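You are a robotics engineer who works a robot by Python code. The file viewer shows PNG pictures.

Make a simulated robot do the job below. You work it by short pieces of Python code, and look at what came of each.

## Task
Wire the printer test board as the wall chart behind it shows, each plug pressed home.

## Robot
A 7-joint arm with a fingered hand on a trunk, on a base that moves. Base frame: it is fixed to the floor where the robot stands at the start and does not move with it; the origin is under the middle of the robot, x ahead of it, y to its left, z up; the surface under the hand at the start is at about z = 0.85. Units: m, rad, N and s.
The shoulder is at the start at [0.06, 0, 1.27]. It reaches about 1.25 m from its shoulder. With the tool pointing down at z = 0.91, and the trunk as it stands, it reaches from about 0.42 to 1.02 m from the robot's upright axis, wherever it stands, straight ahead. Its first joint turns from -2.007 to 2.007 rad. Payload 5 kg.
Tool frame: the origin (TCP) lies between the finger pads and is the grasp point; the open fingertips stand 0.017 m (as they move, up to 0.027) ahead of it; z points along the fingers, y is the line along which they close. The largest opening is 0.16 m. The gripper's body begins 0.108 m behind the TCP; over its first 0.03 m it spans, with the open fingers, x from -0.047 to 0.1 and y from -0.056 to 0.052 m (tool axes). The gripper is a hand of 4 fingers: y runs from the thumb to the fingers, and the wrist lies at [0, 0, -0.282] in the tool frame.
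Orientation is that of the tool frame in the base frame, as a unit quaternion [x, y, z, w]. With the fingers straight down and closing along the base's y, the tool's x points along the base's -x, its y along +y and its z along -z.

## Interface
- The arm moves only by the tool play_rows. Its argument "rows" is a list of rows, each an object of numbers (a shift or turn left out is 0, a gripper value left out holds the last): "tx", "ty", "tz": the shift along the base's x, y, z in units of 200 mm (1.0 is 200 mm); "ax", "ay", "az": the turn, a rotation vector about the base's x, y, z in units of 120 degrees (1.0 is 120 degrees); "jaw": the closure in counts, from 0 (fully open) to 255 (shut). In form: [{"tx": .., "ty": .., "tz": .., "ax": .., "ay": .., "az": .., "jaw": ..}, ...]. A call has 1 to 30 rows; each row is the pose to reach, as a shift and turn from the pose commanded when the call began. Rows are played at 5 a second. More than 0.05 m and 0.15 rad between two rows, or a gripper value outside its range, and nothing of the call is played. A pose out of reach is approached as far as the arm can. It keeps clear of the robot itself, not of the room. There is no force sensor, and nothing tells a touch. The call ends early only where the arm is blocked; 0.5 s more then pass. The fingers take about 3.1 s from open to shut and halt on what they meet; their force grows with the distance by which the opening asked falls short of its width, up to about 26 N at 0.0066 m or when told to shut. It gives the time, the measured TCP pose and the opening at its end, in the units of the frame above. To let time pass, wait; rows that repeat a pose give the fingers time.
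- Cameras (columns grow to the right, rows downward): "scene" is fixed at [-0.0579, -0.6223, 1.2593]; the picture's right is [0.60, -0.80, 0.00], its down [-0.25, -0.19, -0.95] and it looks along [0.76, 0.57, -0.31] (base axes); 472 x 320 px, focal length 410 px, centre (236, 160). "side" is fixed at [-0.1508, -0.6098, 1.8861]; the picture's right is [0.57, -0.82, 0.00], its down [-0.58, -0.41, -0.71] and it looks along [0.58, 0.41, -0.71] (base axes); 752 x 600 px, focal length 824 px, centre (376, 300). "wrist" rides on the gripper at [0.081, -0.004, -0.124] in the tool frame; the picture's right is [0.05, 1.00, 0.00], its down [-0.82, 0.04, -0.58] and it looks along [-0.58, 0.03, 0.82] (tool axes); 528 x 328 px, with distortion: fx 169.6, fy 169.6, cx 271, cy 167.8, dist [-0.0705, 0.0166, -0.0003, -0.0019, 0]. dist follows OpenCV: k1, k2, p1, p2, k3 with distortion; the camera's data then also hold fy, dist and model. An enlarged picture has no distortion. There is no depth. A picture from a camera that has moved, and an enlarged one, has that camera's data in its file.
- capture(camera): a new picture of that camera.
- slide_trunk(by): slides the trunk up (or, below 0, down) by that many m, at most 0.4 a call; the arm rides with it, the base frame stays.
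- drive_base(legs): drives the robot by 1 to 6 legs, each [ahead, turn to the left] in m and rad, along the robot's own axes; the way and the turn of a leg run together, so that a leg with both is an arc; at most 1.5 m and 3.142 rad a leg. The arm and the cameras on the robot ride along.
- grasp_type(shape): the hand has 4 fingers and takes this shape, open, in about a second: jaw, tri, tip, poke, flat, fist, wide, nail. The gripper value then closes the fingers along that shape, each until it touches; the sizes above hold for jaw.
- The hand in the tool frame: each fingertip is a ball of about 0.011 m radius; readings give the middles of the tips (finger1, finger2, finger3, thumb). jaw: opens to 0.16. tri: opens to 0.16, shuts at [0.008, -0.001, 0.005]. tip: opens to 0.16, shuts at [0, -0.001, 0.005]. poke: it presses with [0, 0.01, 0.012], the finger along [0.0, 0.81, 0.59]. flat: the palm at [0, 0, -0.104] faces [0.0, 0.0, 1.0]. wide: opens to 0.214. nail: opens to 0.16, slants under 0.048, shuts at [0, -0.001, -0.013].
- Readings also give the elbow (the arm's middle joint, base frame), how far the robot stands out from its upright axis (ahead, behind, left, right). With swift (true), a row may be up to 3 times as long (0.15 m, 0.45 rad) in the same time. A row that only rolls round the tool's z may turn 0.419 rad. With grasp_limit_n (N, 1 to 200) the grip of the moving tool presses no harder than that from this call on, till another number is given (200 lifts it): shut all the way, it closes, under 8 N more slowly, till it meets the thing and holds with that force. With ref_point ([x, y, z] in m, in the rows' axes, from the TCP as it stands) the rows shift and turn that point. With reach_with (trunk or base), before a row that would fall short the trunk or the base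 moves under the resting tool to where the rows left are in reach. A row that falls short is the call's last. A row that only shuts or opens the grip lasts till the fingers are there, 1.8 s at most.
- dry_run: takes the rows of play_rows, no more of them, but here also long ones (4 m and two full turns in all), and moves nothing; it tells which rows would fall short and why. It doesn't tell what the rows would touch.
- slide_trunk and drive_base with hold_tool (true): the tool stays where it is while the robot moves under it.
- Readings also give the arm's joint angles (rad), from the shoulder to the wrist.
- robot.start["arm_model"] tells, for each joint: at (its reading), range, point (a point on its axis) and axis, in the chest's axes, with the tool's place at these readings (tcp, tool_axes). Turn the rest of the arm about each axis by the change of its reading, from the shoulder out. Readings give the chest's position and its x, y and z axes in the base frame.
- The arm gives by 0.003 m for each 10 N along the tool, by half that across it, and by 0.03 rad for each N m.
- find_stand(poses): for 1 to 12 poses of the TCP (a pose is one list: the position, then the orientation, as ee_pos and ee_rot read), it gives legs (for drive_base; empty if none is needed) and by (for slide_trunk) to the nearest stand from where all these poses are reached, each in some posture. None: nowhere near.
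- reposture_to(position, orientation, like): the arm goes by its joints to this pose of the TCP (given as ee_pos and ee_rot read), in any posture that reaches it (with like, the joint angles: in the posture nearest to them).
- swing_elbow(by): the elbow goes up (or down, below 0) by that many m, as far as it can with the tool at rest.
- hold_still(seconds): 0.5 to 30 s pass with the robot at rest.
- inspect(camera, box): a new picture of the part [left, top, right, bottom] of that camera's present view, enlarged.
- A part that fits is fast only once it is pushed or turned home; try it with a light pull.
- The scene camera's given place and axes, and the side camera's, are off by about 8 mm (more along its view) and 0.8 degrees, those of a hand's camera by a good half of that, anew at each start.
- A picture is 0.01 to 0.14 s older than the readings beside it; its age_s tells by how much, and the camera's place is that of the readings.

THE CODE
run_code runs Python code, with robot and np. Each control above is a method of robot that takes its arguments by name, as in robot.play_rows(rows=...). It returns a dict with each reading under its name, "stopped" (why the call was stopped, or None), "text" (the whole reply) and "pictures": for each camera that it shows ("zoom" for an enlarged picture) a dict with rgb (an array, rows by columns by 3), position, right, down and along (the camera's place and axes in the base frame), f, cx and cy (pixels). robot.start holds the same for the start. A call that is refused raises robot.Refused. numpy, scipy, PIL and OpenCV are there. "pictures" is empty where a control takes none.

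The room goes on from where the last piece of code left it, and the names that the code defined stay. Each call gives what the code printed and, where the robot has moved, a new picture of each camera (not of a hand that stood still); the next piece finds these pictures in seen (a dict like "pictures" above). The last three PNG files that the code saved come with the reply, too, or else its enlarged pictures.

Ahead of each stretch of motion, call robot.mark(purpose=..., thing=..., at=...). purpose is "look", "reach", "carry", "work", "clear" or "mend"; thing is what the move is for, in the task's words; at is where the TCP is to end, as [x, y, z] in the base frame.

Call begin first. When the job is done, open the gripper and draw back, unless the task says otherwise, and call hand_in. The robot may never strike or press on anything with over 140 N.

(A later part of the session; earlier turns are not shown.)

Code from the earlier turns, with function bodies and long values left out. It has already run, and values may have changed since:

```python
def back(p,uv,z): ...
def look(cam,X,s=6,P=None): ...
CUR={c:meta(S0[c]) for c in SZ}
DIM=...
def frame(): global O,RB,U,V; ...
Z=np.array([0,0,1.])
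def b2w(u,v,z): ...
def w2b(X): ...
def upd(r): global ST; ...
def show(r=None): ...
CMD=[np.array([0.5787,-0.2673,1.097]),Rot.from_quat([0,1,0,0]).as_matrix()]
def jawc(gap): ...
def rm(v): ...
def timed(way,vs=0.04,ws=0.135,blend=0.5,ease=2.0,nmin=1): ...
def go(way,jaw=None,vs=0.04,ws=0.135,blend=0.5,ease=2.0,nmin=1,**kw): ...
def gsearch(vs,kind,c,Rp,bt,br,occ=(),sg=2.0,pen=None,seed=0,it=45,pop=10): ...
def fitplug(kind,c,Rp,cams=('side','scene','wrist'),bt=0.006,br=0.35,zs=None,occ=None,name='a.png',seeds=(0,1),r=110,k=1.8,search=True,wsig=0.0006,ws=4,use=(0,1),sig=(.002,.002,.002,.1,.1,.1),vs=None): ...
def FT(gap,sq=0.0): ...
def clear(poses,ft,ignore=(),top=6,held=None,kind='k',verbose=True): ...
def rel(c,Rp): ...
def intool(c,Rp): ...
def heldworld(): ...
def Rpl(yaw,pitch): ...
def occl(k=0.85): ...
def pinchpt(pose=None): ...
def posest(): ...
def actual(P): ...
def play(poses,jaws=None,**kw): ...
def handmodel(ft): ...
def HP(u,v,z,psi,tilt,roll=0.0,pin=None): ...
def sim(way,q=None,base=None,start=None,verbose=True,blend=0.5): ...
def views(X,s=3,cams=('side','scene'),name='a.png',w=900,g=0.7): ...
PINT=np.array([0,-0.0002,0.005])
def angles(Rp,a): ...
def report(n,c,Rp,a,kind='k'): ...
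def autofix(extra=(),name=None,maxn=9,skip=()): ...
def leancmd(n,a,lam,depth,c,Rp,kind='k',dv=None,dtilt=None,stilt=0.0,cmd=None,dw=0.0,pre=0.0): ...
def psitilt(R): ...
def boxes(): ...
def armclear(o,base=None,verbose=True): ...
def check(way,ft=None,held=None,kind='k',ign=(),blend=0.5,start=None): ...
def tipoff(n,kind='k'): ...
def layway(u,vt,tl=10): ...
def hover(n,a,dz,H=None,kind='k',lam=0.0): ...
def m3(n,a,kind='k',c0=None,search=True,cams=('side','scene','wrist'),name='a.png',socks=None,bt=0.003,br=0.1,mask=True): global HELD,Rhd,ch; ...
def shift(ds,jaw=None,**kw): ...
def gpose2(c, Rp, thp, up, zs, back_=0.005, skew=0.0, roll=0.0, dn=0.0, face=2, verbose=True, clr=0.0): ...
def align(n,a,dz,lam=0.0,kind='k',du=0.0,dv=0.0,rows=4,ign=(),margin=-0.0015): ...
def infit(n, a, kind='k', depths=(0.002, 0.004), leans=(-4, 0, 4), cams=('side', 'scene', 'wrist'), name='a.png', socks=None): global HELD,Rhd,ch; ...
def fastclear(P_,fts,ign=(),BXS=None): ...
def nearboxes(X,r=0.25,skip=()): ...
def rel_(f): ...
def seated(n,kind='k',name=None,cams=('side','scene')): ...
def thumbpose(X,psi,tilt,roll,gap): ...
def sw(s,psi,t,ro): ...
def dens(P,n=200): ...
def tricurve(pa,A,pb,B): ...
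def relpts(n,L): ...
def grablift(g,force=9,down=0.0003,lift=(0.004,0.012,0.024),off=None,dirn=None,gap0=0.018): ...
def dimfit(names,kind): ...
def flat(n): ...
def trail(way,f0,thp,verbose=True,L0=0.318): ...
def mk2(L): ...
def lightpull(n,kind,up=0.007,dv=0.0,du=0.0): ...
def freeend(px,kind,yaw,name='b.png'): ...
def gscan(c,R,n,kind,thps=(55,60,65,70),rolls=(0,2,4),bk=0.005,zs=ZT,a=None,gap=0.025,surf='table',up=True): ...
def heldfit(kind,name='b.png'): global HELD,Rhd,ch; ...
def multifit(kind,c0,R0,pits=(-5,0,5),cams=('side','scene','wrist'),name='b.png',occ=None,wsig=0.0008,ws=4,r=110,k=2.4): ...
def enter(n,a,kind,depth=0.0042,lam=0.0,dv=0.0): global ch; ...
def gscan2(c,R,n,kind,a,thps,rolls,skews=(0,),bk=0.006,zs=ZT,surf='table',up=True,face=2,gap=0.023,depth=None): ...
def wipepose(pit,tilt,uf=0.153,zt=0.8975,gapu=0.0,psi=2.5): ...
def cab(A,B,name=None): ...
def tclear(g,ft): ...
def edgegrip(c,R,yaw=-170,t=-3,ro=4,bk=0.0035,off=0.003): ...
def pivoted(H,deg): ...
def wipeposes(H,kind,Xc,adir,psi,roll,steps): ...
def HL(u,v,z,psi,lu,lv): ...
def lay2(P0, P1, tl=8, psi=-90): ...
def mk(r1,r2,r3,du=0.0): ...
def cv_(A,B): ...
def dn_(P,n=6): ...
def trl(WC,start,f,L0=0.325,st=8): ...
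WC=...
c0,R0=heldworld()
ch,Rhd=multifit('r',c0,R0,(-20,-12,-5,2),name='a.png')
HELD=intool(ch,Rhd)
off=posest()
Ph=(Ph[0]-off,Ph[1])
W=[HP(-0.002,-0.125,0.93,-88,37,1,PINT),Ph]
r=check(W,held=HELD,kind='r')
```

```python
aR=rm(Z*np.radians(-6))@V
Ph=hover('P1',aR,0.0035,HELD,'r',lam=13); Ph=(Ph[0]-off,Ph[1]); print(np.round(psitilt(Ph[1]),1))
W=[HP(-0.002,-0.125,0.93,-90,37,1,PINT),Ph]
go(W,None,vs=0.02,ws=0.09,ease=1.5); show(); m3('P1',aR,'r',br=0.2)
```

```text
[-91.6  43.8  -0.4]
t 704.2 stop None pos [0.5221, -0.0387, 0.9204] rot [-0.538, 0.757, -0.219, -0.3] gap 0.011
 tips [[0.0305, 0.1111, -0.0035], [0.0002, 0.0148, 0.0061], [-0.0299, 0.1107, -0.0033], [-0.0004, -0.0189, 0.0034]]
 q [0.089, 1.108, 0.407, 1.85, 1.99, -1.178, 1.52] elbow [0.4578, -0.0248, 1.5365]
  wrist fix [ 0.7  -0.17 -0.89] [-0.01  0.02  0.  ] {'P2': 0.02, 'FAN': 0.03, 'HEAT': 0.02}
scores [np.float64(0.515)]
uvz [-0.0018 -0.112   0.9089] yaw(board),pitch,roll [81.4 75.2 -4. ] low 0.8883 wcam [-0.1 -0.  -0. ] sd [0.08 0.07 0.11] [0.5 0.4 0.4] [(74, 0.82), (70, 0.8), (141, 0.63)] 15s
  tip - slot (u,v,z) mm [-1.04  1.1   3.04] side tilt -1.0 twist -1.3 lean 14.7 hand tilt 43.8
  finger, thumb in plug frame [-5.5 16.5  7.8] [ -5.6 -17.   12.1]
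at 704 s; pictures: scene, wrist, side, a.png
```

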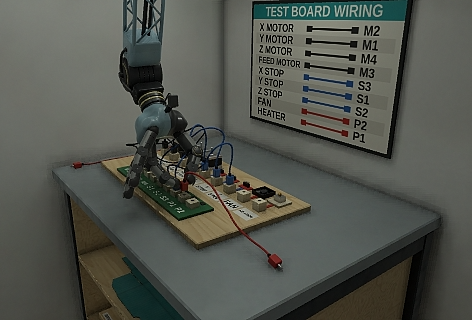

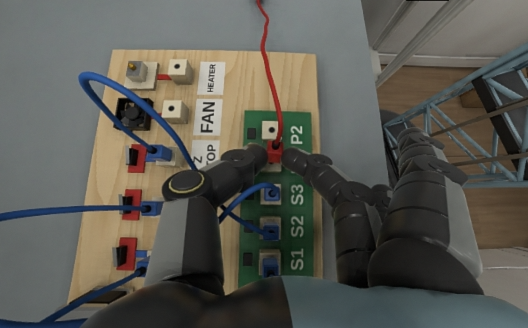

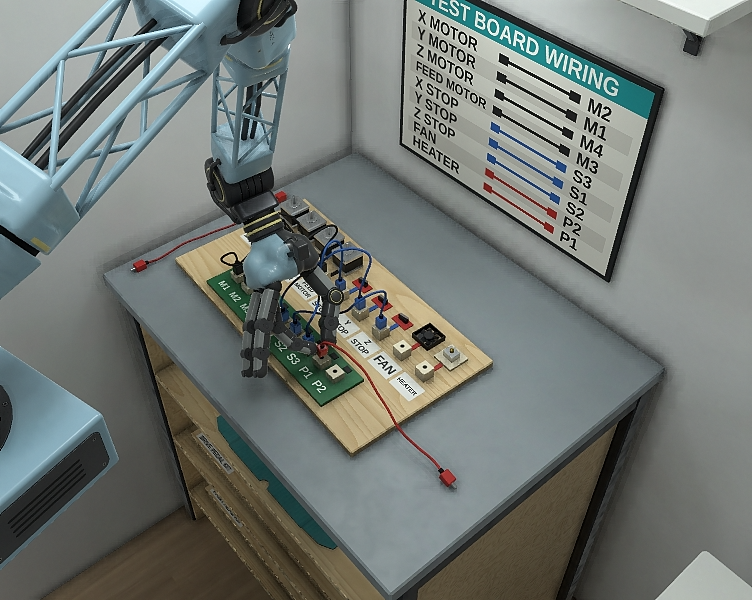

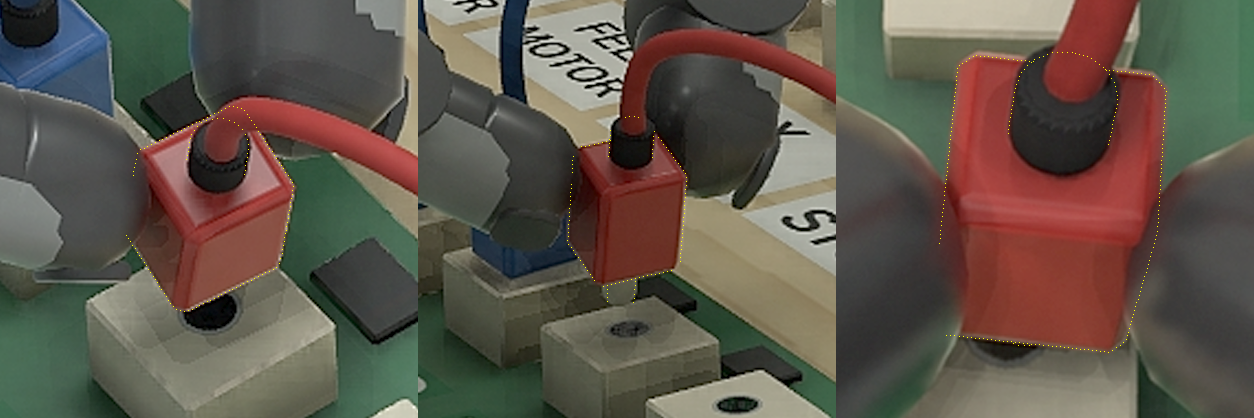

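```python
def pinarc(n,a,steps,dtilt=0.0):
    return [leancmd(n,a,lam,d*1e-3,ch,Rhd,'r',dv=(2.2*np.sin(np.radians(lam))+pu)*1e-3,dtilt=dtilt) for lam,d,pu in steps]
l0=angles(Rhd,aR)[2]
ps=pinarc('P1',aR,[(l0,-2.4,0.1),(l0,-1.0,0),(l0,1.2,0),(l0,3.4,0.1),(l0-2,4.6,0.4),(l0-6,5.2,0.5),(l0-10,5.7,0.4),(2,6.0,0.2)])
print([((p[0]-CMD[0])@RB*1e3).round(1).tolist() for p in ps]); print(np.round(psitilt(ps[-1][1]),1))
assert clear([actual(p) for p in ps],np.array(ST['fingertips']),top=3)>0
robot.mark(purpose='carry',thing='red plug into P1',at=ps[-1][0].tolist())
play(ps); show(); infit('P1',aR,'r',depths=(0.003,0.005),leans=(0,4,9))
```

```text
[[1.8, -0.5, -0.6], [1.8, -0.6, -2.0], [1.8, -0.6, -4.2], [1.8, -0.5, -6.4], [1.9, 0.7, -7.7], [2.1, 2.6, -8.6], [2.3, 4.3, -9.6], [2.4, 5.3, -10.3]]
[-92.9  43.7   0.7]
  clearance mm: fingernail/sockP1 7.6@7, thumb/plugS3 10.2@7, thumb/sockP1 10.5@7 of 8
t 706.3 stop None pos [0.5252, -0.0351, 0.9121] rot [-0.533, 0.759, -0.213, -0.307] gap 0.011
 tips [[0.0298, 0.1019, 0.0006], [-0.0002, 0.0139, 0.0058], [-0.0296, 0.1017, 0.001], [0.0001, -0.0177, 0.004]]
 q [0.084, 1.134, 0.407, 1.815, 2.007, -1.19, 1.51] elbow [0.4644, -0.0247, 1.5264]
  wrist fix [ 0.72  1.04 -0.33] [-0.04  0.02  0.01] {'P2': 0.02, 'FAN': 0.01, 'HEAT': 0.01}
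  tip - slot (u,v,z) mm [ 0.04  0.37 -4.25] side tilt -1.7 twist 2.7 lean 5.1 hand tilt 43.7
   [(76, 0.84), (58, 0.84), (143, 0.66)] [206, 206, 193, 191, 121, 117]
  finger, thumb in plug frame [-4.1 15.7  8.5] [ -4.1 -15.6  12.9]
at 706 s; pictures: scene, wrist, side, a.png
```

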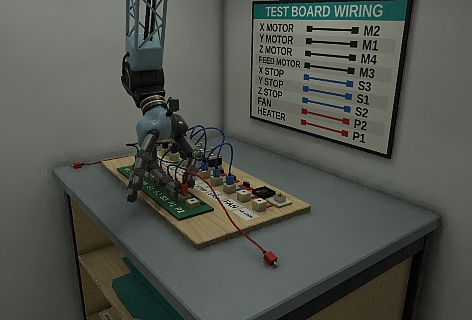

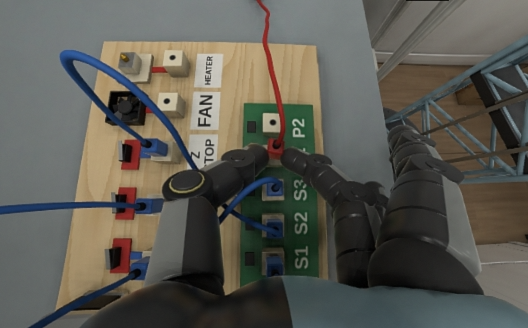

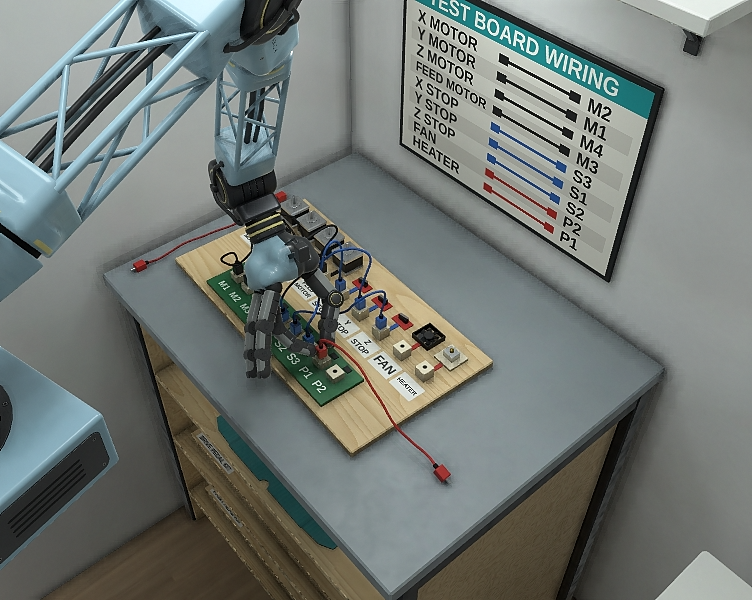

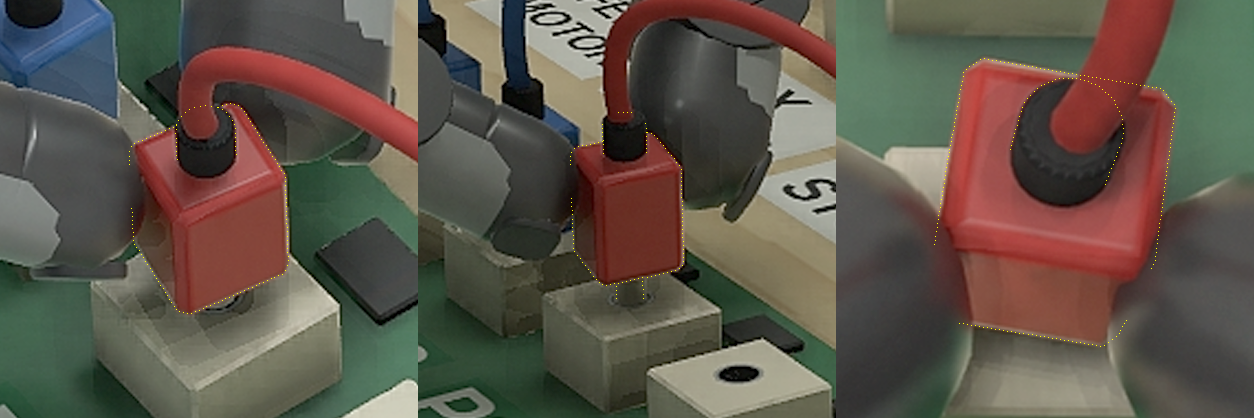

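```python
robot.mark(purpose='work',thing='press red plug into P1',at=(CMD[0]-Z*0.01).tolist())
shift([(0.2,0.0,-1.2),(0.4,0.0,-2.8),(0.5,0.0,-4.4),(0.5,0.0,-5.5)],255,grasp_limit_n=12); show()
infit('P1',aR,'r',depths=(0.004,0.007,0.01),leans=(0,5))
```

```text
t 707.6 stop None pos [0.5253, -0.0357, 0.9069] rot [-0.533, 0.76, -0.212, -0.307] gap 0.0
 tips [[0.0299, 0.1235, -0.0144], [0.0009, 0.0088, 0.0068], [-0.0299, 0.1236, -0.0133], [-0.0003, -0.0128, 0.0036]]
 q [0.094, 1.147, 0.417, 1.808, 1.995, -1.197, 1.517] elbow [0.4633, -0.0269, 1.521]
  wrist fix [0. 0. 0.] [0. 0. 0.] {'P2': 0.6, 'FAN': 0.77}
  tip - slot (u,v,z) mm [ 0.03  0.11 -5.64] side tilt 0.7 twist 0.4 lean -1.8 hand tilt 43.7
   [(60, 0.08), (47, 0.23), (106, 0.18)] [34, 31, 25, 23, 22, 22]
  finger, thumb in plug frame [-0.3 10.4  4.8] [ -2.1 -10.9   9.2]
at 708 s; pictures: scene, wrist, side, a.png
```

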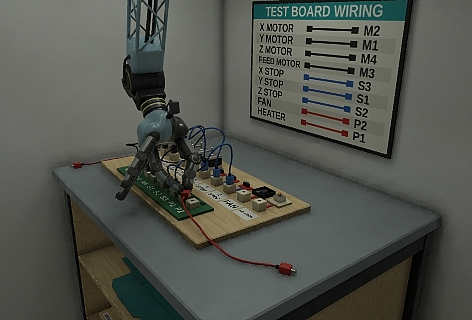

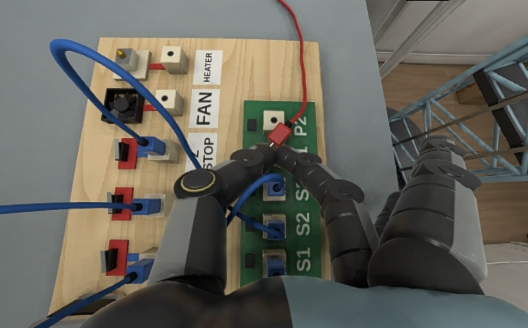

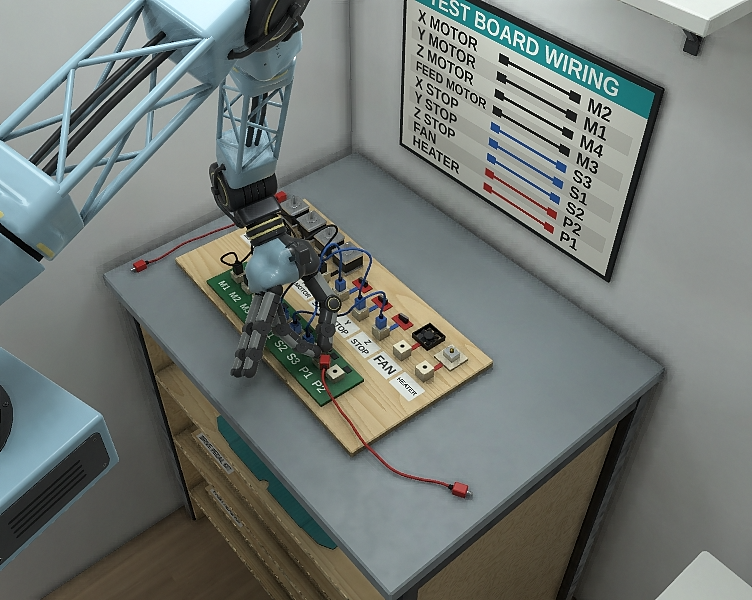

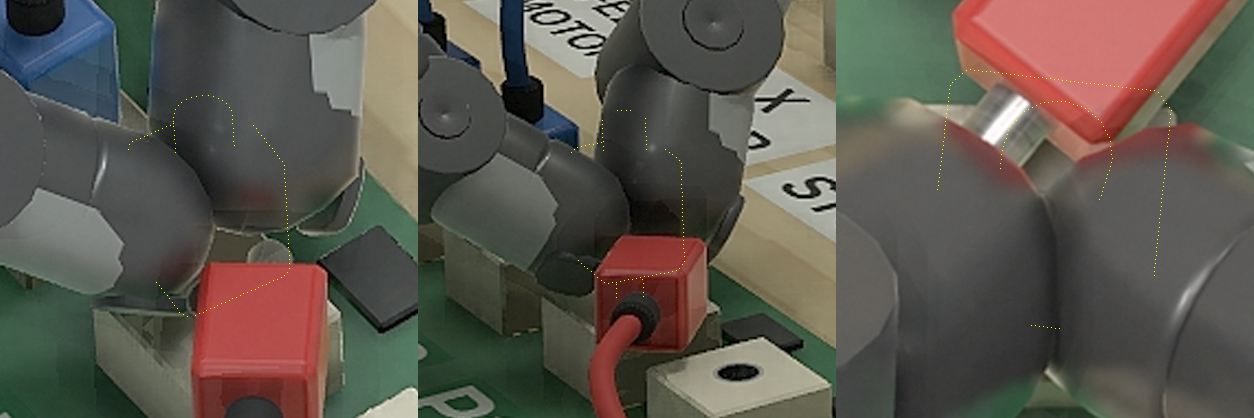

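```python
p=dict(CUR['side']); p['cam']='side'; X=back(p,(325,361),0.893); print(w2b(X).round(4))
occ=occl(); vs=[look(cm,X,6 if cm!='wrist' else 4) for cm in ('side','scene','wrist')]
c,R,s=gsearch(vs,'r',X,Rpl(52,0),(0.006,0.006,0.004),(0.4,0.3,0.3),occ,it=35); print(s)
c,R=fitplug('r',c,R,vs=vs,search=False,occ=occ,name='a.png',r=120,k=2.2,use=(0,1,2),wsig=0.001); rel(c,R); views(X,4,name='b.png')
```

```text
[-0.0035 -0.1223  0.893 ]
0.536647668165161
uvz [-0.0049 -0.1247  0.8939] yaw(board),pitch,roll [50.6  7.4 -0.1] low 0.8859 wcam [0. 0. 0.] sd [0.06 0.05 0.09] [0.5 0.8 0.3] [(89, 0.93), (52, 0.83), (117, 0.8)] 2s
  finger, thumb in plug frame [14.2 18.4  9.3] [29.3  2.9 12.6]
at 708 s; pictures: a.png, b.png
```

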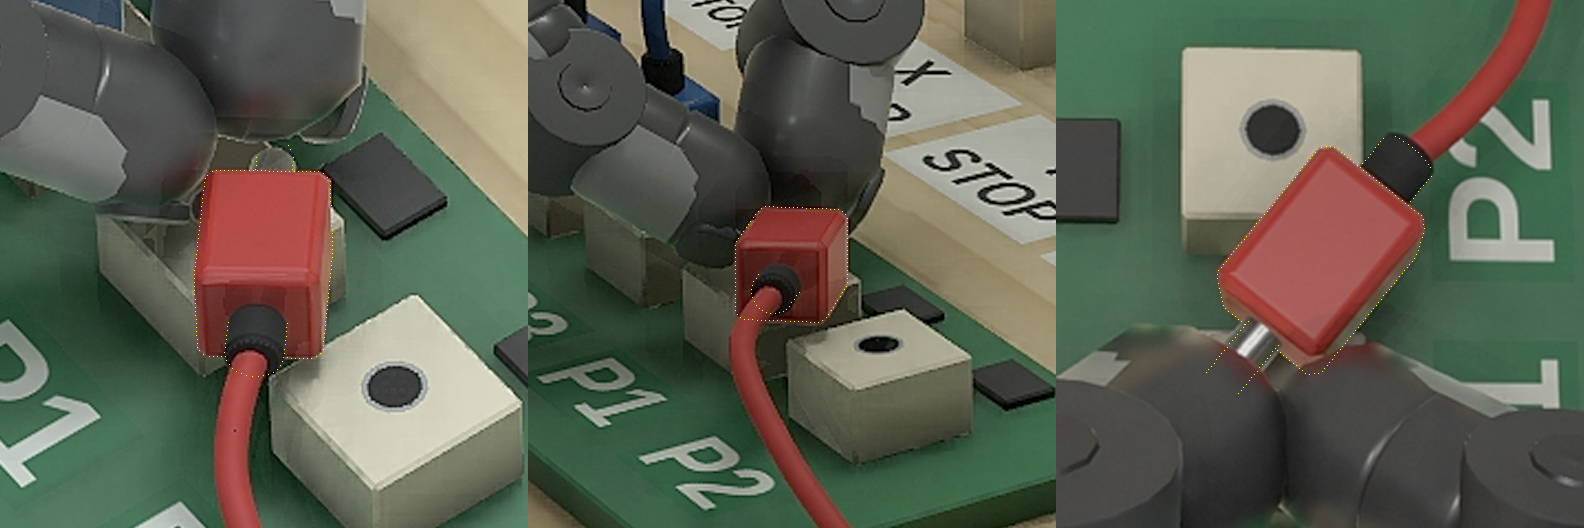

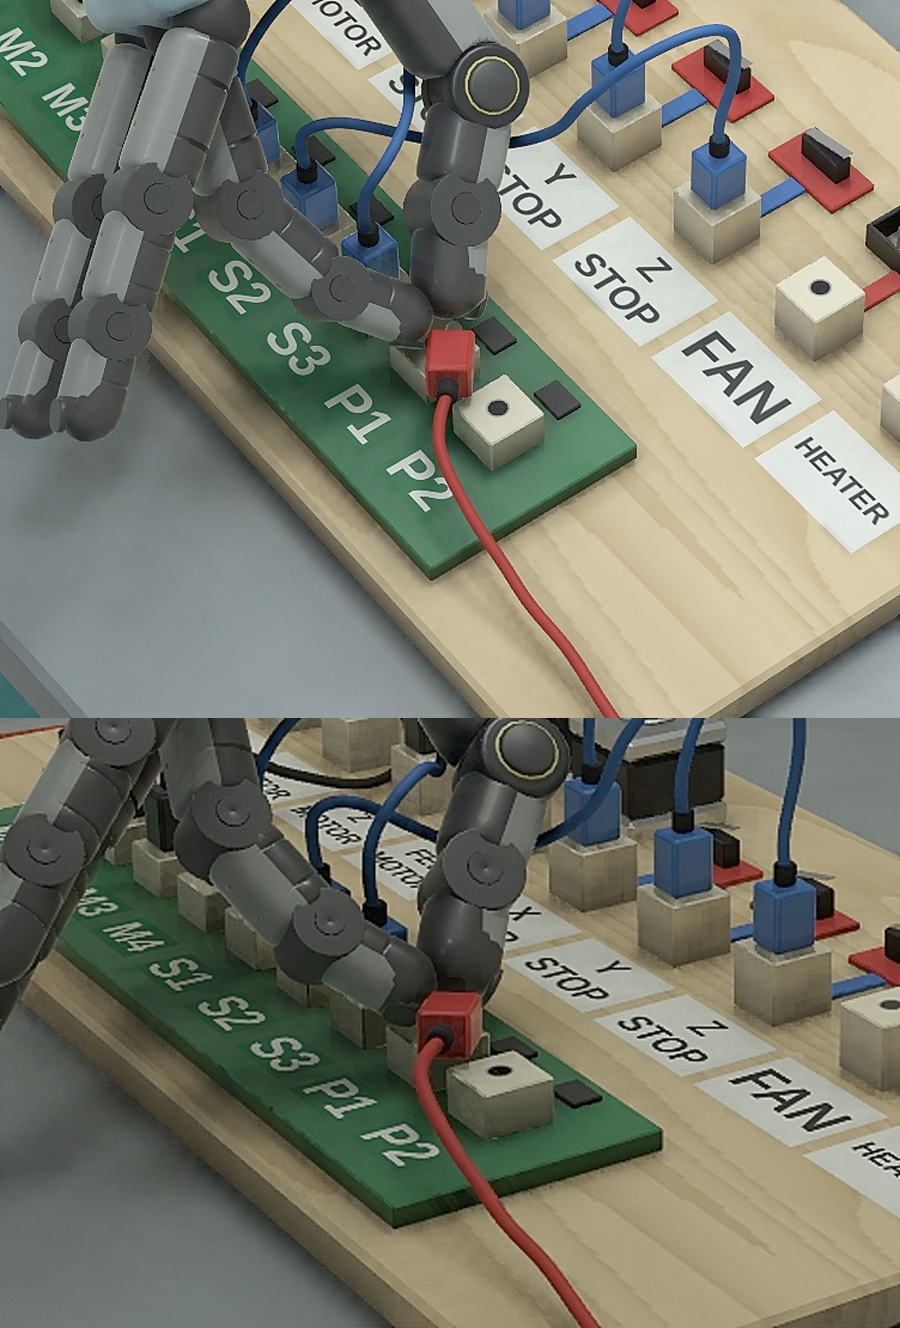

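```python
p0,R0=CMD[0].copy(),CMD[1].copy()
W=[(p0+Z*0.018+V*0.001-U*0.001,R0),HP(-0.008,-0.122,0.955,-98,28,-2,PINT)]
r=check(W,FT(0.02)); print(r)
robot.mark(purpose='mend',thing='red plug for P1',at=W[-1][0].tolist())
ps=timed([(p0,R0)]+W,0.012,0.07,0.5,1.5); play(ps,[jawc(0.004),jawc(0.014)]+[jawc(0.026)]*(len(ps)-2)); show()
occ=occl(); vs=[look(cm,c,6 if cm!='wrist' else 4) for cm in ('side','scene','wrist')]
c,R,s=gsearch(vs,'r',c,R,(0.006,0.006,0.004),(0.4,0.3,0.3),occ,it=35); print(s)
c,R=fitplug('r',c,R,vs=vs,search=False,occ=occ,name='a.png',r=120,k=2.2,use=(0,1,2),wsig=0.001); rel(c,R)
```

```text
clearance mm: fingernail/sockP1 12.0@0, thumb/sockP1 12.4@0, finger/sockP1 12.8@0, thumb/plugS3 13.2@0, finger/plugS3 13.7@0, thumbnail/sockP1 17.2@0 of 13
  cables: ['B1 palm -7@0', 'B2 thumbmid -8@0', 'B3 thumbprox -13@2']
  sim end [ 0.29  0.94  0.5   2.01  1.99 -0.95  1.55] err 0.0000 margin j4 0.55 maxstep 0.06 elbow Vt 0.00..0.08
  arm clearance mm: elbow/shelf 143@0, wristj/stubM2 146@0, wristj/stubM3 147@0 of 5
  dry 3 rows: every row is in reach
(0.012, 0.1433, True)
t 710.1 stop None pos [0.5122, -0.0555, 0.9611] rot [-0.515, 0.822, -0.144, -0.195] gap 0.0259
 tips [[0.0289, 0.1245, -0.0157], [-0.0003, 0.0239, 0.0057], [-0.0303, 0.1242, -0.0151], [0.0, -0.0265, 0.0042]]
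 q [0.29, 0.941, 0.494, 2.012, 1.995, -0.949, 1.541] elbow [0.4066, -0.1029, 1.6098]
0.5274041412173825
uvz [-0.0044 -0.1237  0.8935] yaw(board),pitch,roll [52.3  5.6 -0.4] low 0.8858 wcam [-0.1  1.   0. ] sd [0.2  0.17 0.24] [0.7 1.1 0.3] [(89, 0.91), (56, 0.89), (83, 0.75)] 2s
  finger, thumb in plug frame [-18.4  23.7  58.6] [  6.5 -19.8  63.9]
at 710 s; pictures: scene, wrist, side, a.png
```

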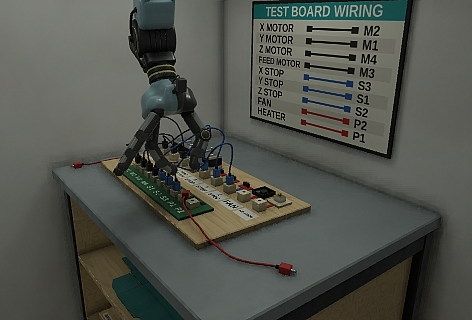

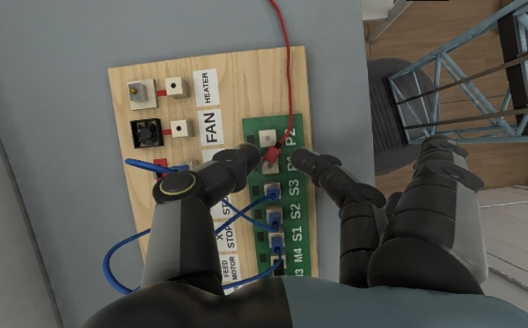

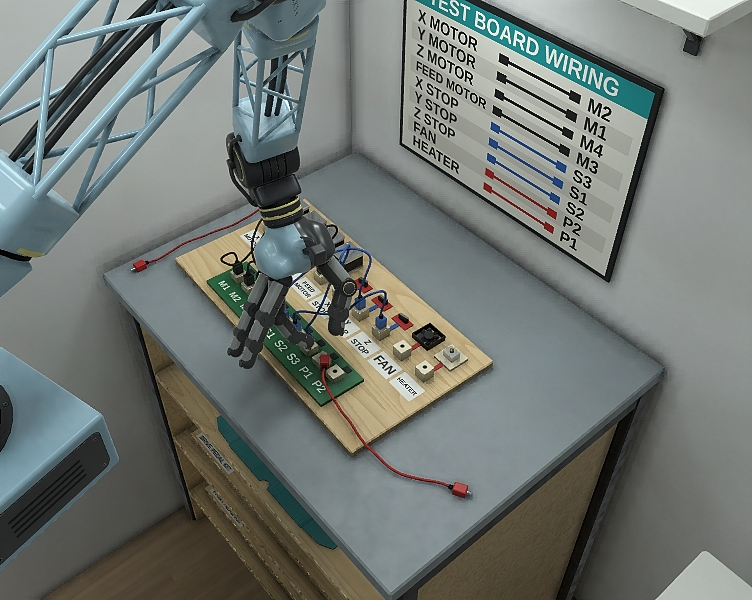

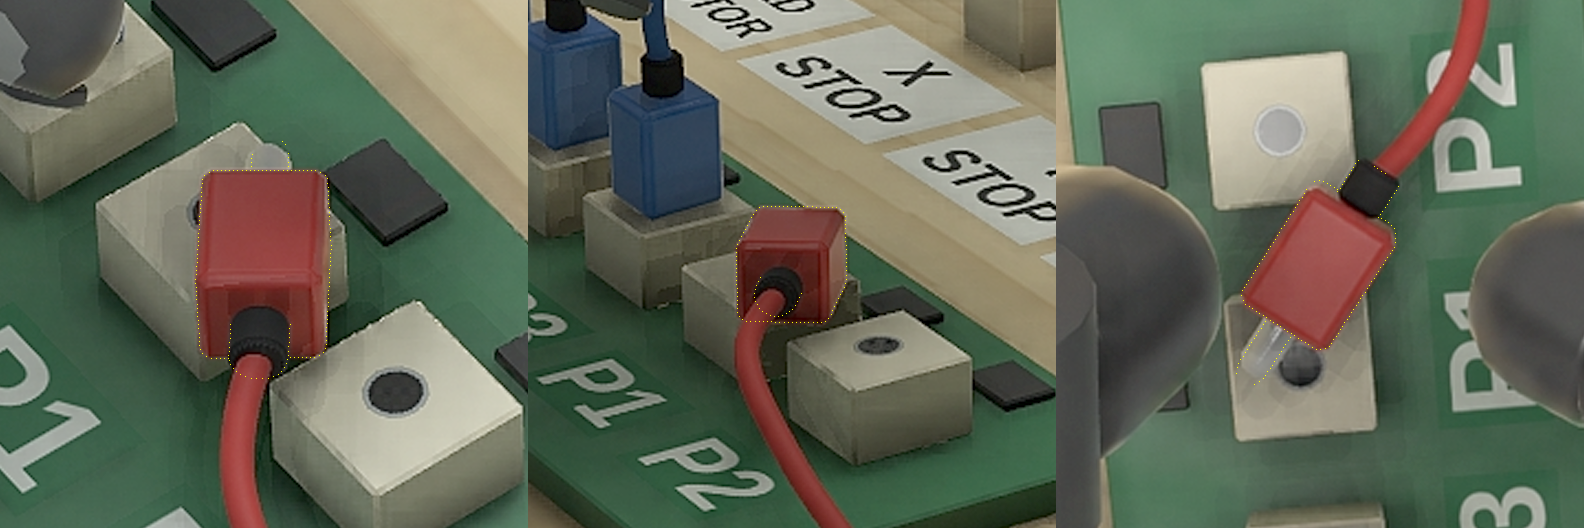

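```python
cR,RR=c,R
BXn=[b for b in boxes() if np.linalg.norm(np.maximum(np.abs((c-b[1])@b[2])-b[3],0))<0.3 and not b[0].startswith('lying')]
HM=[handmodel(FT(0.023)),handmodel(FT(0.013))]
def clr(P,HM=HM,BXn=BXn):
    W=[]
    for names,C,Rr in HM:
        X=C@P[1].T+P[0]
        for bn,cb,Rb,h in BXn:
            q=np.abs((X-cb)@Rb)-h; dd=np.linalg.norm(np.maximum(q,0),axis=-1)+np.minimum(q.max(-1),0)-Rr; j=dd.argmin(); W.append((dd[j],names[j]+'/'+bn))
    W.sort(); return W
for thp in (45,55,62):
  for bk in (0.003,0.005):
    for ro in (-8,-4,0):
        for dn in np.arange(0,0.009,0.0005):
            g=gpose2(cR,RR,thp,False,0.80,bk,0,ro,dn=dn,verbose=False); W=clr(g)
            if W[0][0]>0.0005: break
        T=[(RR.T@(g[0]+g[1]@t-cR)*1e3).round(1) for t in FT(0.013)[[1,3]]]
        print(thp,bk,ro,'dn %.1f'%(dn*1e3),np.round(psitilt(g[1])),T,['%s %.1f'%(w[1],w[0]*1e3) for w in W[:4:1]])
```

```text
45 0.003 -8 dn 3.0 [-128.  -39.   -8.] [array([-2.1, 16.7, -0.1]), array([ -4. , -18.2,   6.3])] ['fingernail/sockP1 0.8', 'thumb/sockP2 2.5', 'fingernail/sockP1 3.0', 'thumb/sockP2 3.2']
45 0.003 -4 dn 2.5 [-128.  -39.   -4.] [array([-2.2, 16.9,  0.6]), array([ -3.8, -18.4,   4.5])] ['thumb/sockP2 0.7', 'thumb/sockP2 1.1', 'fingernail/sockP1 1.4', 'fingernail/sockP1 3.8']
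45 0.003 0 dn 4.0 [-128.  -39.   -0.] [array([-2.3, 17. ,  3.3]), array([ -3.7, -18.5,   4.7])] ['thumb/sockP2 0.9', 'thumb/sockP2 1.0', 'finger/sockP1 3.6', 'fingernail/sockP1 5.9']
45 0.005 -8 dn 2.5 [-128.  -39.   -8.] [array([-4.1, 16.7, -0.6]), array([ -6. , -18.2,   5.8])] ['fingernail/sockP1 0.6', 'thumb/sockP2 2.2', 'thumb/sockP2 2.9', 'fingernail/sockP1 4.1']
45 0.005 -4 dn 2.5 [-128.  -39.   -4.] [array([-4.2, 16.9,  0.6]), array([ -5.8, -18.4,   4.5])] ['thumb/sockP2 0.9', 'thumb/sockP2 1.3', 'fingernail/sockP1 1.8', 'fingernail/sockP1 5.0']
45 0.005 0 dn 3.5 [-128.  -39.   -0.] [array([-4.3, 17. ,  2.8]), array([ -5.7, -18.5,   4.2])] ['thumb/sockP2 0.6', 'thumb/sockP2 0.7', 'fingernail/sockP1 4.0', 'fingernail/sockP1 6.6']
55 0.003 -8 dn 2.5 [-128.  -49.   -8.] [array([-1.9, 16.7, -0.4]), array([ -4.1, -18.2,   5.6])] ['finger/sockP1 0.6', 'thumb/sockP2 1.9', 'thumb/sockP2 2.6', 'finger/sockP1 3.3']
55 0.003 -4 dn 2.5 [-128.  -49.   -4.] [array([-2.1, 16.9,  0.7]), array([ -3.9, -18.4,   4.4])] ['thumb/sockP2 0.6', 'thumb/sockP2 1.0', 'finger/sockP1 1.6', 'finger/sockP1 4.3']
55 0.003 0 dn 4.0 [-128.  -49.   -0.] [array([-2.2, 17. ,  3.4]), array([ -3.8, -18.5,   4.6])] ['thumb/sockP2 0.8', 'thumb/sockP2 0.9', 'fingernail/sockP1 2.9', 'finger/sockP1 6.2']
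55 0.005 -8 dn 1.0 [-128.  -49.   -8.] [array([-3.9, 16.7, -1.9]), array([ -6.1, -18.2,   4.1])] ['thumb/sockP2 0.6', 'finger/sockP1 0.8', 'thumb/sockP2 1.3', 'finger/sockP1 3.9']
55 0.005 -4 dn 2.5 [-128.  -49.   -4.] [array([-4.1, 16.9,  0.7]), array([ -5.9, -18.4,   4.4])] ['thumb/sockP2 0.8', 'thumb/sockP2 1.2', 'finger/sockP1 2.6', 'finger/sockP1 5.4']
55 0.005 0 dn 4.0 [-128.  -49.   -0.] [array([-4.2, 17. ,  3.4]), array([ -5.8, -18.5,   4.6])] ['thumb/sockP2 1.0', 'thumb/sockP2 1.0', 'fingernail/sockP1 4.2', 'finger/sockP1 7.2']
62 0.003 -8 dn 2.5 [-128.  -55.   -8.] [array([-1.9, 16.8, -0.3]), array([ -4.1, -18.2,   5.5])] ['fingernail/sockP1 0.6', 'thumb/sockP2 1.8', 'thumb/sockP2 2.5', 'finger/sockP1 3.3']
62 0.003 -4 dn 3.0 [-128.  -56.   -4.] [array([-2. , 16.9,  1.4]), array([ -4. , -18.4,   4.8])] ['thumb/sockP2 1.0', 'fingernail/sockP1 1.4', 'thumb/sockP2 1.4', 'finger/sockP1 4.6']
62 0.003 0 dn 4.0 [-128.  -56.   -0.] [array([-2.1, 17. ,  3.5]), array([ -3.9, -18.5,   4.5])] ['thumb/sockP2 0.7', 'thumb/sockP2 0.8', 'fingernail/sockP1 2.0', 'finger/sockP1 6.3']
62 0.005 -8 dn 1.5 [-128.  -55.   -8.] [array([-3.9, 16.8, -1.3]), array([ -6.1, -18.2,   4.5])] ['thumb/sockP2 1.0', 'finger/sockP1 1.1', 'thumb/sockP2 1.7', 'idle/table 2.8']
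62 0.005 -4 dn 2.5 [-128.  -56.   -4.] [array([-4. , 16.9,  0.9]), array([ -6. , -18.4,   4.3])] ['thumb/sockP2 0.7', 'thumb/sockP2 1.1', 'finger/sockP1 2.6', 'finger/sockP1 5.4']
62 0.005 0 dn 4.0 [-128.  -56.   -0.] [array([-4.1, 17. ,  3.5]), array([ -5.9, -18.5,   4.5])] ['thumb/sockP2 0.9', 'thumb/sockP2 0.9', 'fingernail/sockP1 3.2', 'finger/sockP1 7.3']
at 710 s; pictures: none, as the robot has not moved
```

```python
for thp in (48,55):
    g=gpose2(cR,RR,thp,False,0.80,0.005,0,-2,dn=0.0035); pre=(g[0]+Z*0.018,g[1])
    W=[HP(-0.012,-0.13,0.945,-120,-20,-2,PINT),pre]
    print(check(W,FT(0.024))); o=sim(W,verbose=False); print(o[::3,:7].round(2))
    H=(g[1].T@(cR-g[0]),g[1].T@RR)
    for da in (-8,-20):
        a_=rm(Z*np.radians(da))@V; Ph=hover('P1',a_,0.004,H,'r',lam=5); print(np.round(psitilt(Ph[1])))
        o2=sim([g,(g[0]+Z*0.02,g[1]),HP(-0.008,-0.125,0.94,-112,-5,-2,PINT),Ph],o[-1,:7]); armclear(o2)
```

```text
pinch 97.5 over surface, 3.5 off axis psi,tilt,roll [-127.7  -42.3   -2.4]
  clearance mm: fingernail/sockP1 17.6@43, thumbnail/sockP2 18.4@43, thumb/sockP2 19.5@43, finger/sockP1 21.1@43, fingernail/plugS3 25.2@43, finger/sockP2 26.7@43 of 44
  cables: []
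  sim end [ 1.39  1.47  0.91  2.36  0.4  -0.48  2.57] err 0.0001 margin j4 0.21 maxstep 0.25 elbow Vt -0.44..-0.01
  arm clearance mm: fore/shelf 168@0, wristj/board 212@18, wristj/table 218@18 of 19
  dry 10 rows: every row is in reach
(0.0176, 0.1683, True)
[[ 0.32  0.92  0.5   2.04  1.98 -0.88  1.56]
 [ 0.42  0.88  0.51  2.12  1.93 -0.68  1.64]
 [ 0.51  0.84  0.5   2.19  1.82 -0.45  1.76]
 [ 0.54  0.81  0.41  2.26  1.51 -0.19  2.09]
 [ 0.91  0.98  0.7   2.31  0.97 -0.31  2.48]
 [ 1.18  1.22  0.87  2.35  0.66 -0.43  2.57]
 [ 1.39  1.47  0.91  2.36  0.4  -0.48  2.57]]
[-96.  37.  -0.]
  sim end [ 0.12  1.06  0.38  1.87  2.06 -1.05  1.5 ] err 0.0011 margin j4 0.21 maxstep 0.41 elbow Vt -0.44..0.08
  arm clearance mm: elbow/shelf 151@22, wristj/stubM3 160@22, wristj/stubM4 161@22 of 23
[-108.   37.   -0.]
  sim end [ 0.17  1.09  0.42  1.8   2.17 -1.11  1.55] err 0.0003 margin j4 0.21 maxstep 0.39 elbow Vt -0.44..0.05
  arm clearance mm: elbow/shelf 142@21, wristj/stubM3 165@21, wristj/stubM4 165@21 of 22
  pinch 97.5 over surface, 3.5 off axis psi,tilt,roll [-127.7  -49.3   -2.4]
  clearance mm: fingernail/sockP1 17.7@47, thumbnail/sockP2 19.2@47, thumb/sockP2 19.4@47, finger/sockP1 21.1@47, fingernail/plugS3 24.8@47, finger/sockP2 26.8@47 of 48
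  cables: []
  sim end [ 1.5   1.58  0.92  2.35  0.28 -0.42  2.52] err 0.0001 margin j4 0.21 maxstep 0.26 elbow Vt -0.46..-0.01
  arm clearance mm: fore/shelf 168@0, wristj/table 193@20, wristj/board 193@20 of 21
  dry 11 rows: every row is in reach
(0.0177, 0.1683, True)
[[ 0.32  0.92  0.5   2.04  1.98 -0.88  1.56]
 [ 0.42  0.88  0.51  2.12  1.93 -0.68  1.64]
 [ 0.51  0.84  0.5   2.19  1.83 -0.46  1.75]
 [ 0.54  0.81  0.42  2.25  1.54 -0.2   2.05]
 [ 0.89  0.96  0.69  2.31  0.98 -0.3   2.47]
 [ 1.17  1.19  0.86  2.35  0.68 -0.41  2.55]
 [ 1.38  1.43  0.91  2.36  0.43 -0.45  2.55]]
[-96.  30.  -0.]
  sim end [-0.96  1.43 -1.06  1.93  1.02  0.85  2.96] err 0.0004 margin j7 0.04 maxstep 0.41 elbow Vt -0.46..0.45
  arm clearance mm: elbow/leftwall -9@22, wristj/stubM4 179@22, wristj/stubM3 181@22 of 23
[-108.   30.   -0.]
  sim end [-1.03  1.79 -1.37  1.87  1.32  1.34  2.98] err 0.0013 margin j7 0.02 maxstep 0.37 elbow Vt -0.46..0.46
  arm clearance mm: elbow/leftwall -13@20, wristj/stubM4 182@21, wristj/stubS1 183@21 of 22
at 710 s; pictures: scene, wrist, side
```

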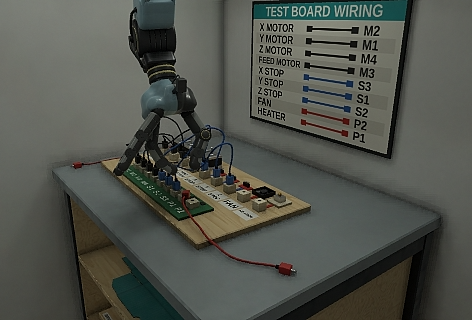

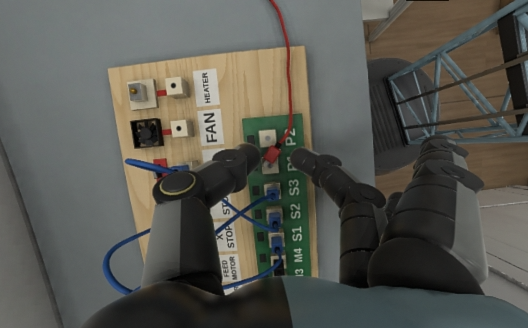

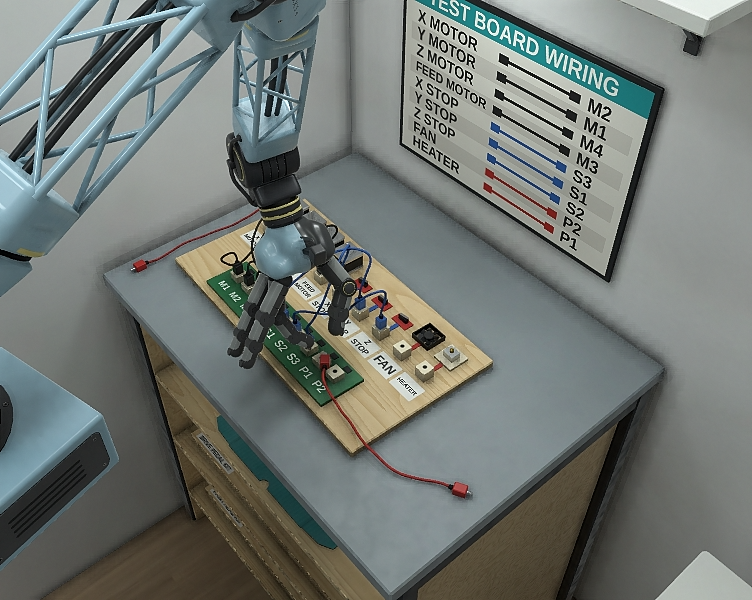

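```python
a_=rm(Z*np.radians(-10))@V
for thp in (30,38,48):
  g=gpose2(cR,RR,thp,False,0.80,0.005,0,-2,dn=0.0035,verbose=False); pre=(g[0]+Z*0.018,g[1]); H=(g[1].T@(cR-g[0]),g[1].T@RR)
  Ph=hover('P1',a_,0.004,H,'r',lam=max(5,90-thp-35))
  for lu,lv in [(-8,-12),(0,-18),(8,-22),(14,-24)]:
    W=[HL(-0.012,-0.13,0.945,-112,lu,lv),pre]; o=sim(W,verbose=False); s='thp %d lu %d out %s tr %.1f ms %.2f'%(thp,lu,o[-1,:7].round(2),np.abs(np.diff(o[:,:7],axis=0)).sum(),np.abs(np.diff(o[:,:7],axis=0)).max())
    o2=sim([g,(g[0]+Z*0.02,g[1]),HL(-0.008,-0.128,0.94,-112,lu,lv),HL(-0.004,-0.122,0.935,-104,lu/3,10),Ph],o[-1,:7],verbose=False); print(s,'| back',o2[-1,:7].round(2),'tr %.1f'%np.abs(np.diff(o2[:,:7],axis=0)).sum())
```

```text
thp 30 lu -8 out [ 1.07  1.18  0.83  2.32  0.8  -0.5   2.6 ] tr 5.2 ms 0.26 | back [ 0.15  1.05  0.39  1.89  2.05 -1.01  1.53] tr 6.1
thp 30 lu 0 out [ 0.27  0.87 -0.02  2.32  2.39  0.47  1.41] tr 4.9 ms 0.22 | back [ 0.24  1.08  0.5   1.89  1.97 -1.1   1.57] tr 6.0
thp 30 lu 8 out [0.34 0.87 0.06 2.32 2.46 0.43 1.32] tr 5.7 ms 0.20 | back [ 0.24  1.08  0.5   1.89  1.97 -1.09  1.57] tr 6.6
thp 30 lu 14 out [0.37 0.87 0.09 2.32 2.49 0.42 1.27] tr 6.0 ms 0.18 | back [ 0.24  1.08  0.49  1.89  1.98 -1.09  1.57] tr 6.9
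thp 38 lu -8 out [ 1.23  1.32  0.9   2.35  0.62 -0.52  2.58] tr 5.8 ms 0.26 | back [ 0.15  1.05  0.39  1.89  2.06 -1.01  1.52] tr 6.7
thp 38 lu 0 out [0.41 0.91 0.06 2.35 2.4  0.61 1.28] tr 4.9 ms 0.20 | back [ 0.24  1.08  0.5   1.89  1.98 -1.1   1.56] tr 6.0
thp 38 lu 8 out [0.51 0.92 0.16 2.35 2.47 0.56 1.16] tr 5.5 ms 0.19 | back [ 0.23  1.08  0.5   1.89  1.98 -1.1   1.56] tr 6.4
thp 38 lu 14 out [0.55 0.93 0.2  2.35 2.5  0.54 1.11] tr 5.8 ms 0.18 | back [ 0.23  1.08  0.49  1.89  1.99 -1.09  1.56] tr 6.6
thp 48 lu -8 out [ 1.4   1.49  0.93  2.36  0.43 -0.49  2.52] tr 6.3 ms 0.24 | back [ 0.13  1.05  0.38  1.88  2.08 -1.01  1.5 ] tr 7.5
thp 48 lu 0 out [0.59 1.   0.15 2.36 2.34 0.76 1.15] tr 4.8 ms 0.17 | back [ 0.23  1.09  0.5   1.88  1.99 -1.1   1.55] tr 5.9
thp 48 lu 8 out [0.73 1.02 0.28 2.36 2.4  0.67 1.01] tr 5.2 ms 0.17 | back [ 0.22  1.08  0.49  1.88  2.   -1.1   1.55] tr 6.1
thp 48 lu 14 out [0.79 1.04 0.34 2.36 2.44 0.64 0.95] tr 5.5 ms 0.16 | back [ 0.22  1.08  0.48  1.88  2.   -1.09  1.55] tr 6.4
at 710 s; pictures: none, as the robot has not moved
```

```python
g=gpose2(cR,RR,50,False,0.80,0.005,0,-2,dn=0.0035); pre=(g[0]+Z*0.018,g[1])
W=[HL(-0.012,-0.13,0.945,-112,6,-22),pre]; r=check(W,FT(0.024)); print(r); assert r[2] and r[0]>0.005
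robot.mark(purpose='mend',thing='red plug for P1',at=pre[0].tolist())
go(W,jawc(0.024),vs=0.03,ws=0.12); show()
autofix(maxn=4); cR,RR=fitplug('r',cR,RR,cams=('side','scene','wrist'),search=False,occ=occl(),name='a.png',sig=(.001,.001,.001,.05,.05,.05)); rel(cR,RR); print((posest()@RB*1e3).round(1))
```

```text
pinch 97.5 over surface, 3.5 off axis psi,tilt,roll [-127.7  -44.3   -2.4]
  clearance mm: fingernail/sockP1 17.6@49, thumbnail/sockP2 18.6@49, thumb/sockP2 19.4@49, finger/sockP1 21.1@49, fingernail/plugS3 25.1@49, finger/sockP2 26.7@49 of 50
  cables: []
  sim end [0.76 1.04 0.29 2.36 2.37 0.7  1.01] err 0.0000 margin j4 0.21 maxstep 0.16 elbow Vt -0.28..-0.01
  arm clearance mm: fore/shelf 165@1, wristj/board 207@21, wristj/table 211@21 of 22
  dry 11 rows: every row is in reach
(0.0176, 0.1646, True)
t 713.6 stop None pos [0.5062, -0.0647, 0.9198] rot [-0.284, 0.882, 0.094, 0.364] gap 0.024
 tips [[0.0289, 0.1245, -0.0157], [0.0007, 0.0235, 0.0061], [-0.0303, 0.1242, -0.0151], [0.0008, -0.0248, 0.0034]]
 q [0.75, 1.04, 0.286, 2.356, 2.375, 0.7, 1.014] elbow [0.3327, -0.3002, 1.5675]
  wrist fix [ 0.72 -0.64 -1.81] [ 0.07 -0.06  0.01] {'P2': 0.02, 'HEAT': 0.01, 'FAN': 0.01}
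uvz [-0.0041 -0.1232  0.8933] yaw(board),pitch,roll [52.3  7.  -0.2] low 0.8854 wcam [-0.   0.1 -0.2] sd [0.52 0.51 0.34] [0.7 0.6 0.6] [(52, 0.88), (80, 0.89)] 2s
  finger, thumb in plug frame [-7.2 23.3 19.8] [ -9.9 -24.9  23.2]
[ 0.8 -0.9  0.9]
at 714 s; pictures: scene, wrist, side, a.png
```

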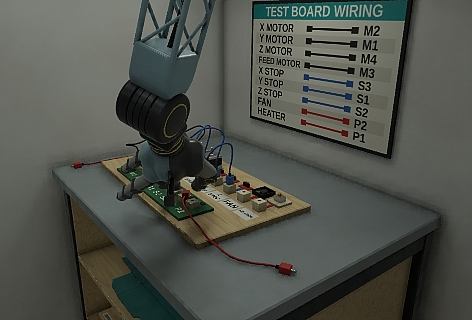

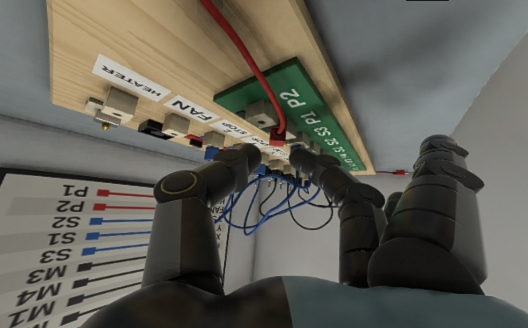

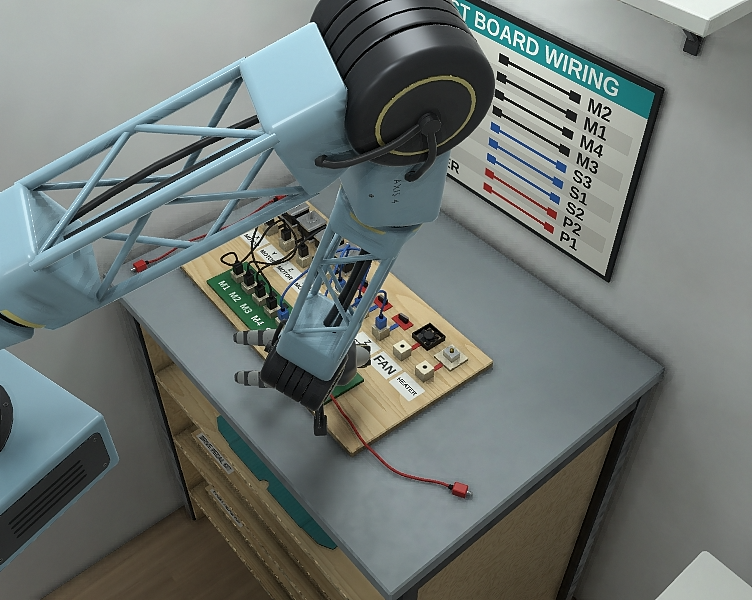

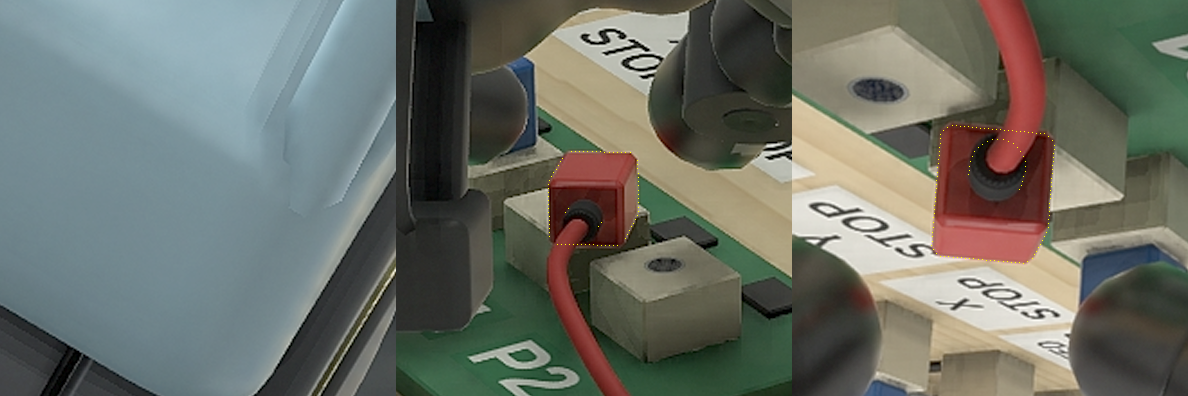

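```python
g=gpose2(cR,RR,51,False,0.80,0.0048,0,-2,dn=0.0033); print(clr(g)[:3])
grablift(g,force=8,down=0.0003,lift=(0.004,0.011,0.02))
ch,Rhd=multifit('r',cR+Z*0.02,RR,(-6,0,5),cams=('scene','wrist'),name='a.png'); rel(ch,Rhd); HELD=intool(ch,Rhd); print('thetap',np.degrees(np.arcsin(HELD[1][2,0])),HELD[1][:,0])
```

```text
pinch 97.2 over surface, 3.3 off axis psi,tilt,roll [-127.6  -43.9   -2.2]
[(np.float64(0.0008576487699498026), 'thumb/sockP2'), (np.float64(0.0010556765920105241), 'thumb/sockP2'), (np.float64(0.0032004542806741837), 'finger/sockP1')]
  off [ 0.8 -0.9  0.9]
  at grasp rel. plan [-0.7  0.2  0.4] in tool [-0.1  0.6 -0.5]
t 717.0 stop None pos [0.5057, -0.0626, 0.921] rot [-0.284, 0.883, 0.094, 0.363] gap 0.0119
 tips [[0.03, 0.1074, -0.0011], [0.0, 0.0155, 0.0055], [-0.0304, 0.1014, 0.0022], [0.0001, -0.0185, 0.0042]]
 q [0.744, 1.038, 0.284, 2.358, 2.381, 0.702, 1.016] elbow [0.3349, -0.2957, 1.5645]
  uvz [-0.0038 -0.1221  0.9134] ypr [51.8  1.2 -2.4] [(42, 0.74), (94, 0.66)] [93, 92, 81] wcam [ 0.2  0.6 -0. ]
  finger, thumb in plug frame [-4.7 16.4  3. ] [ -5.6 -17.6   3.8]
thetap 45.19499379971153 [-0.7047 -0.005   0.7095]
at 717 s; pictures: scene, wrist, side, a.png
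```

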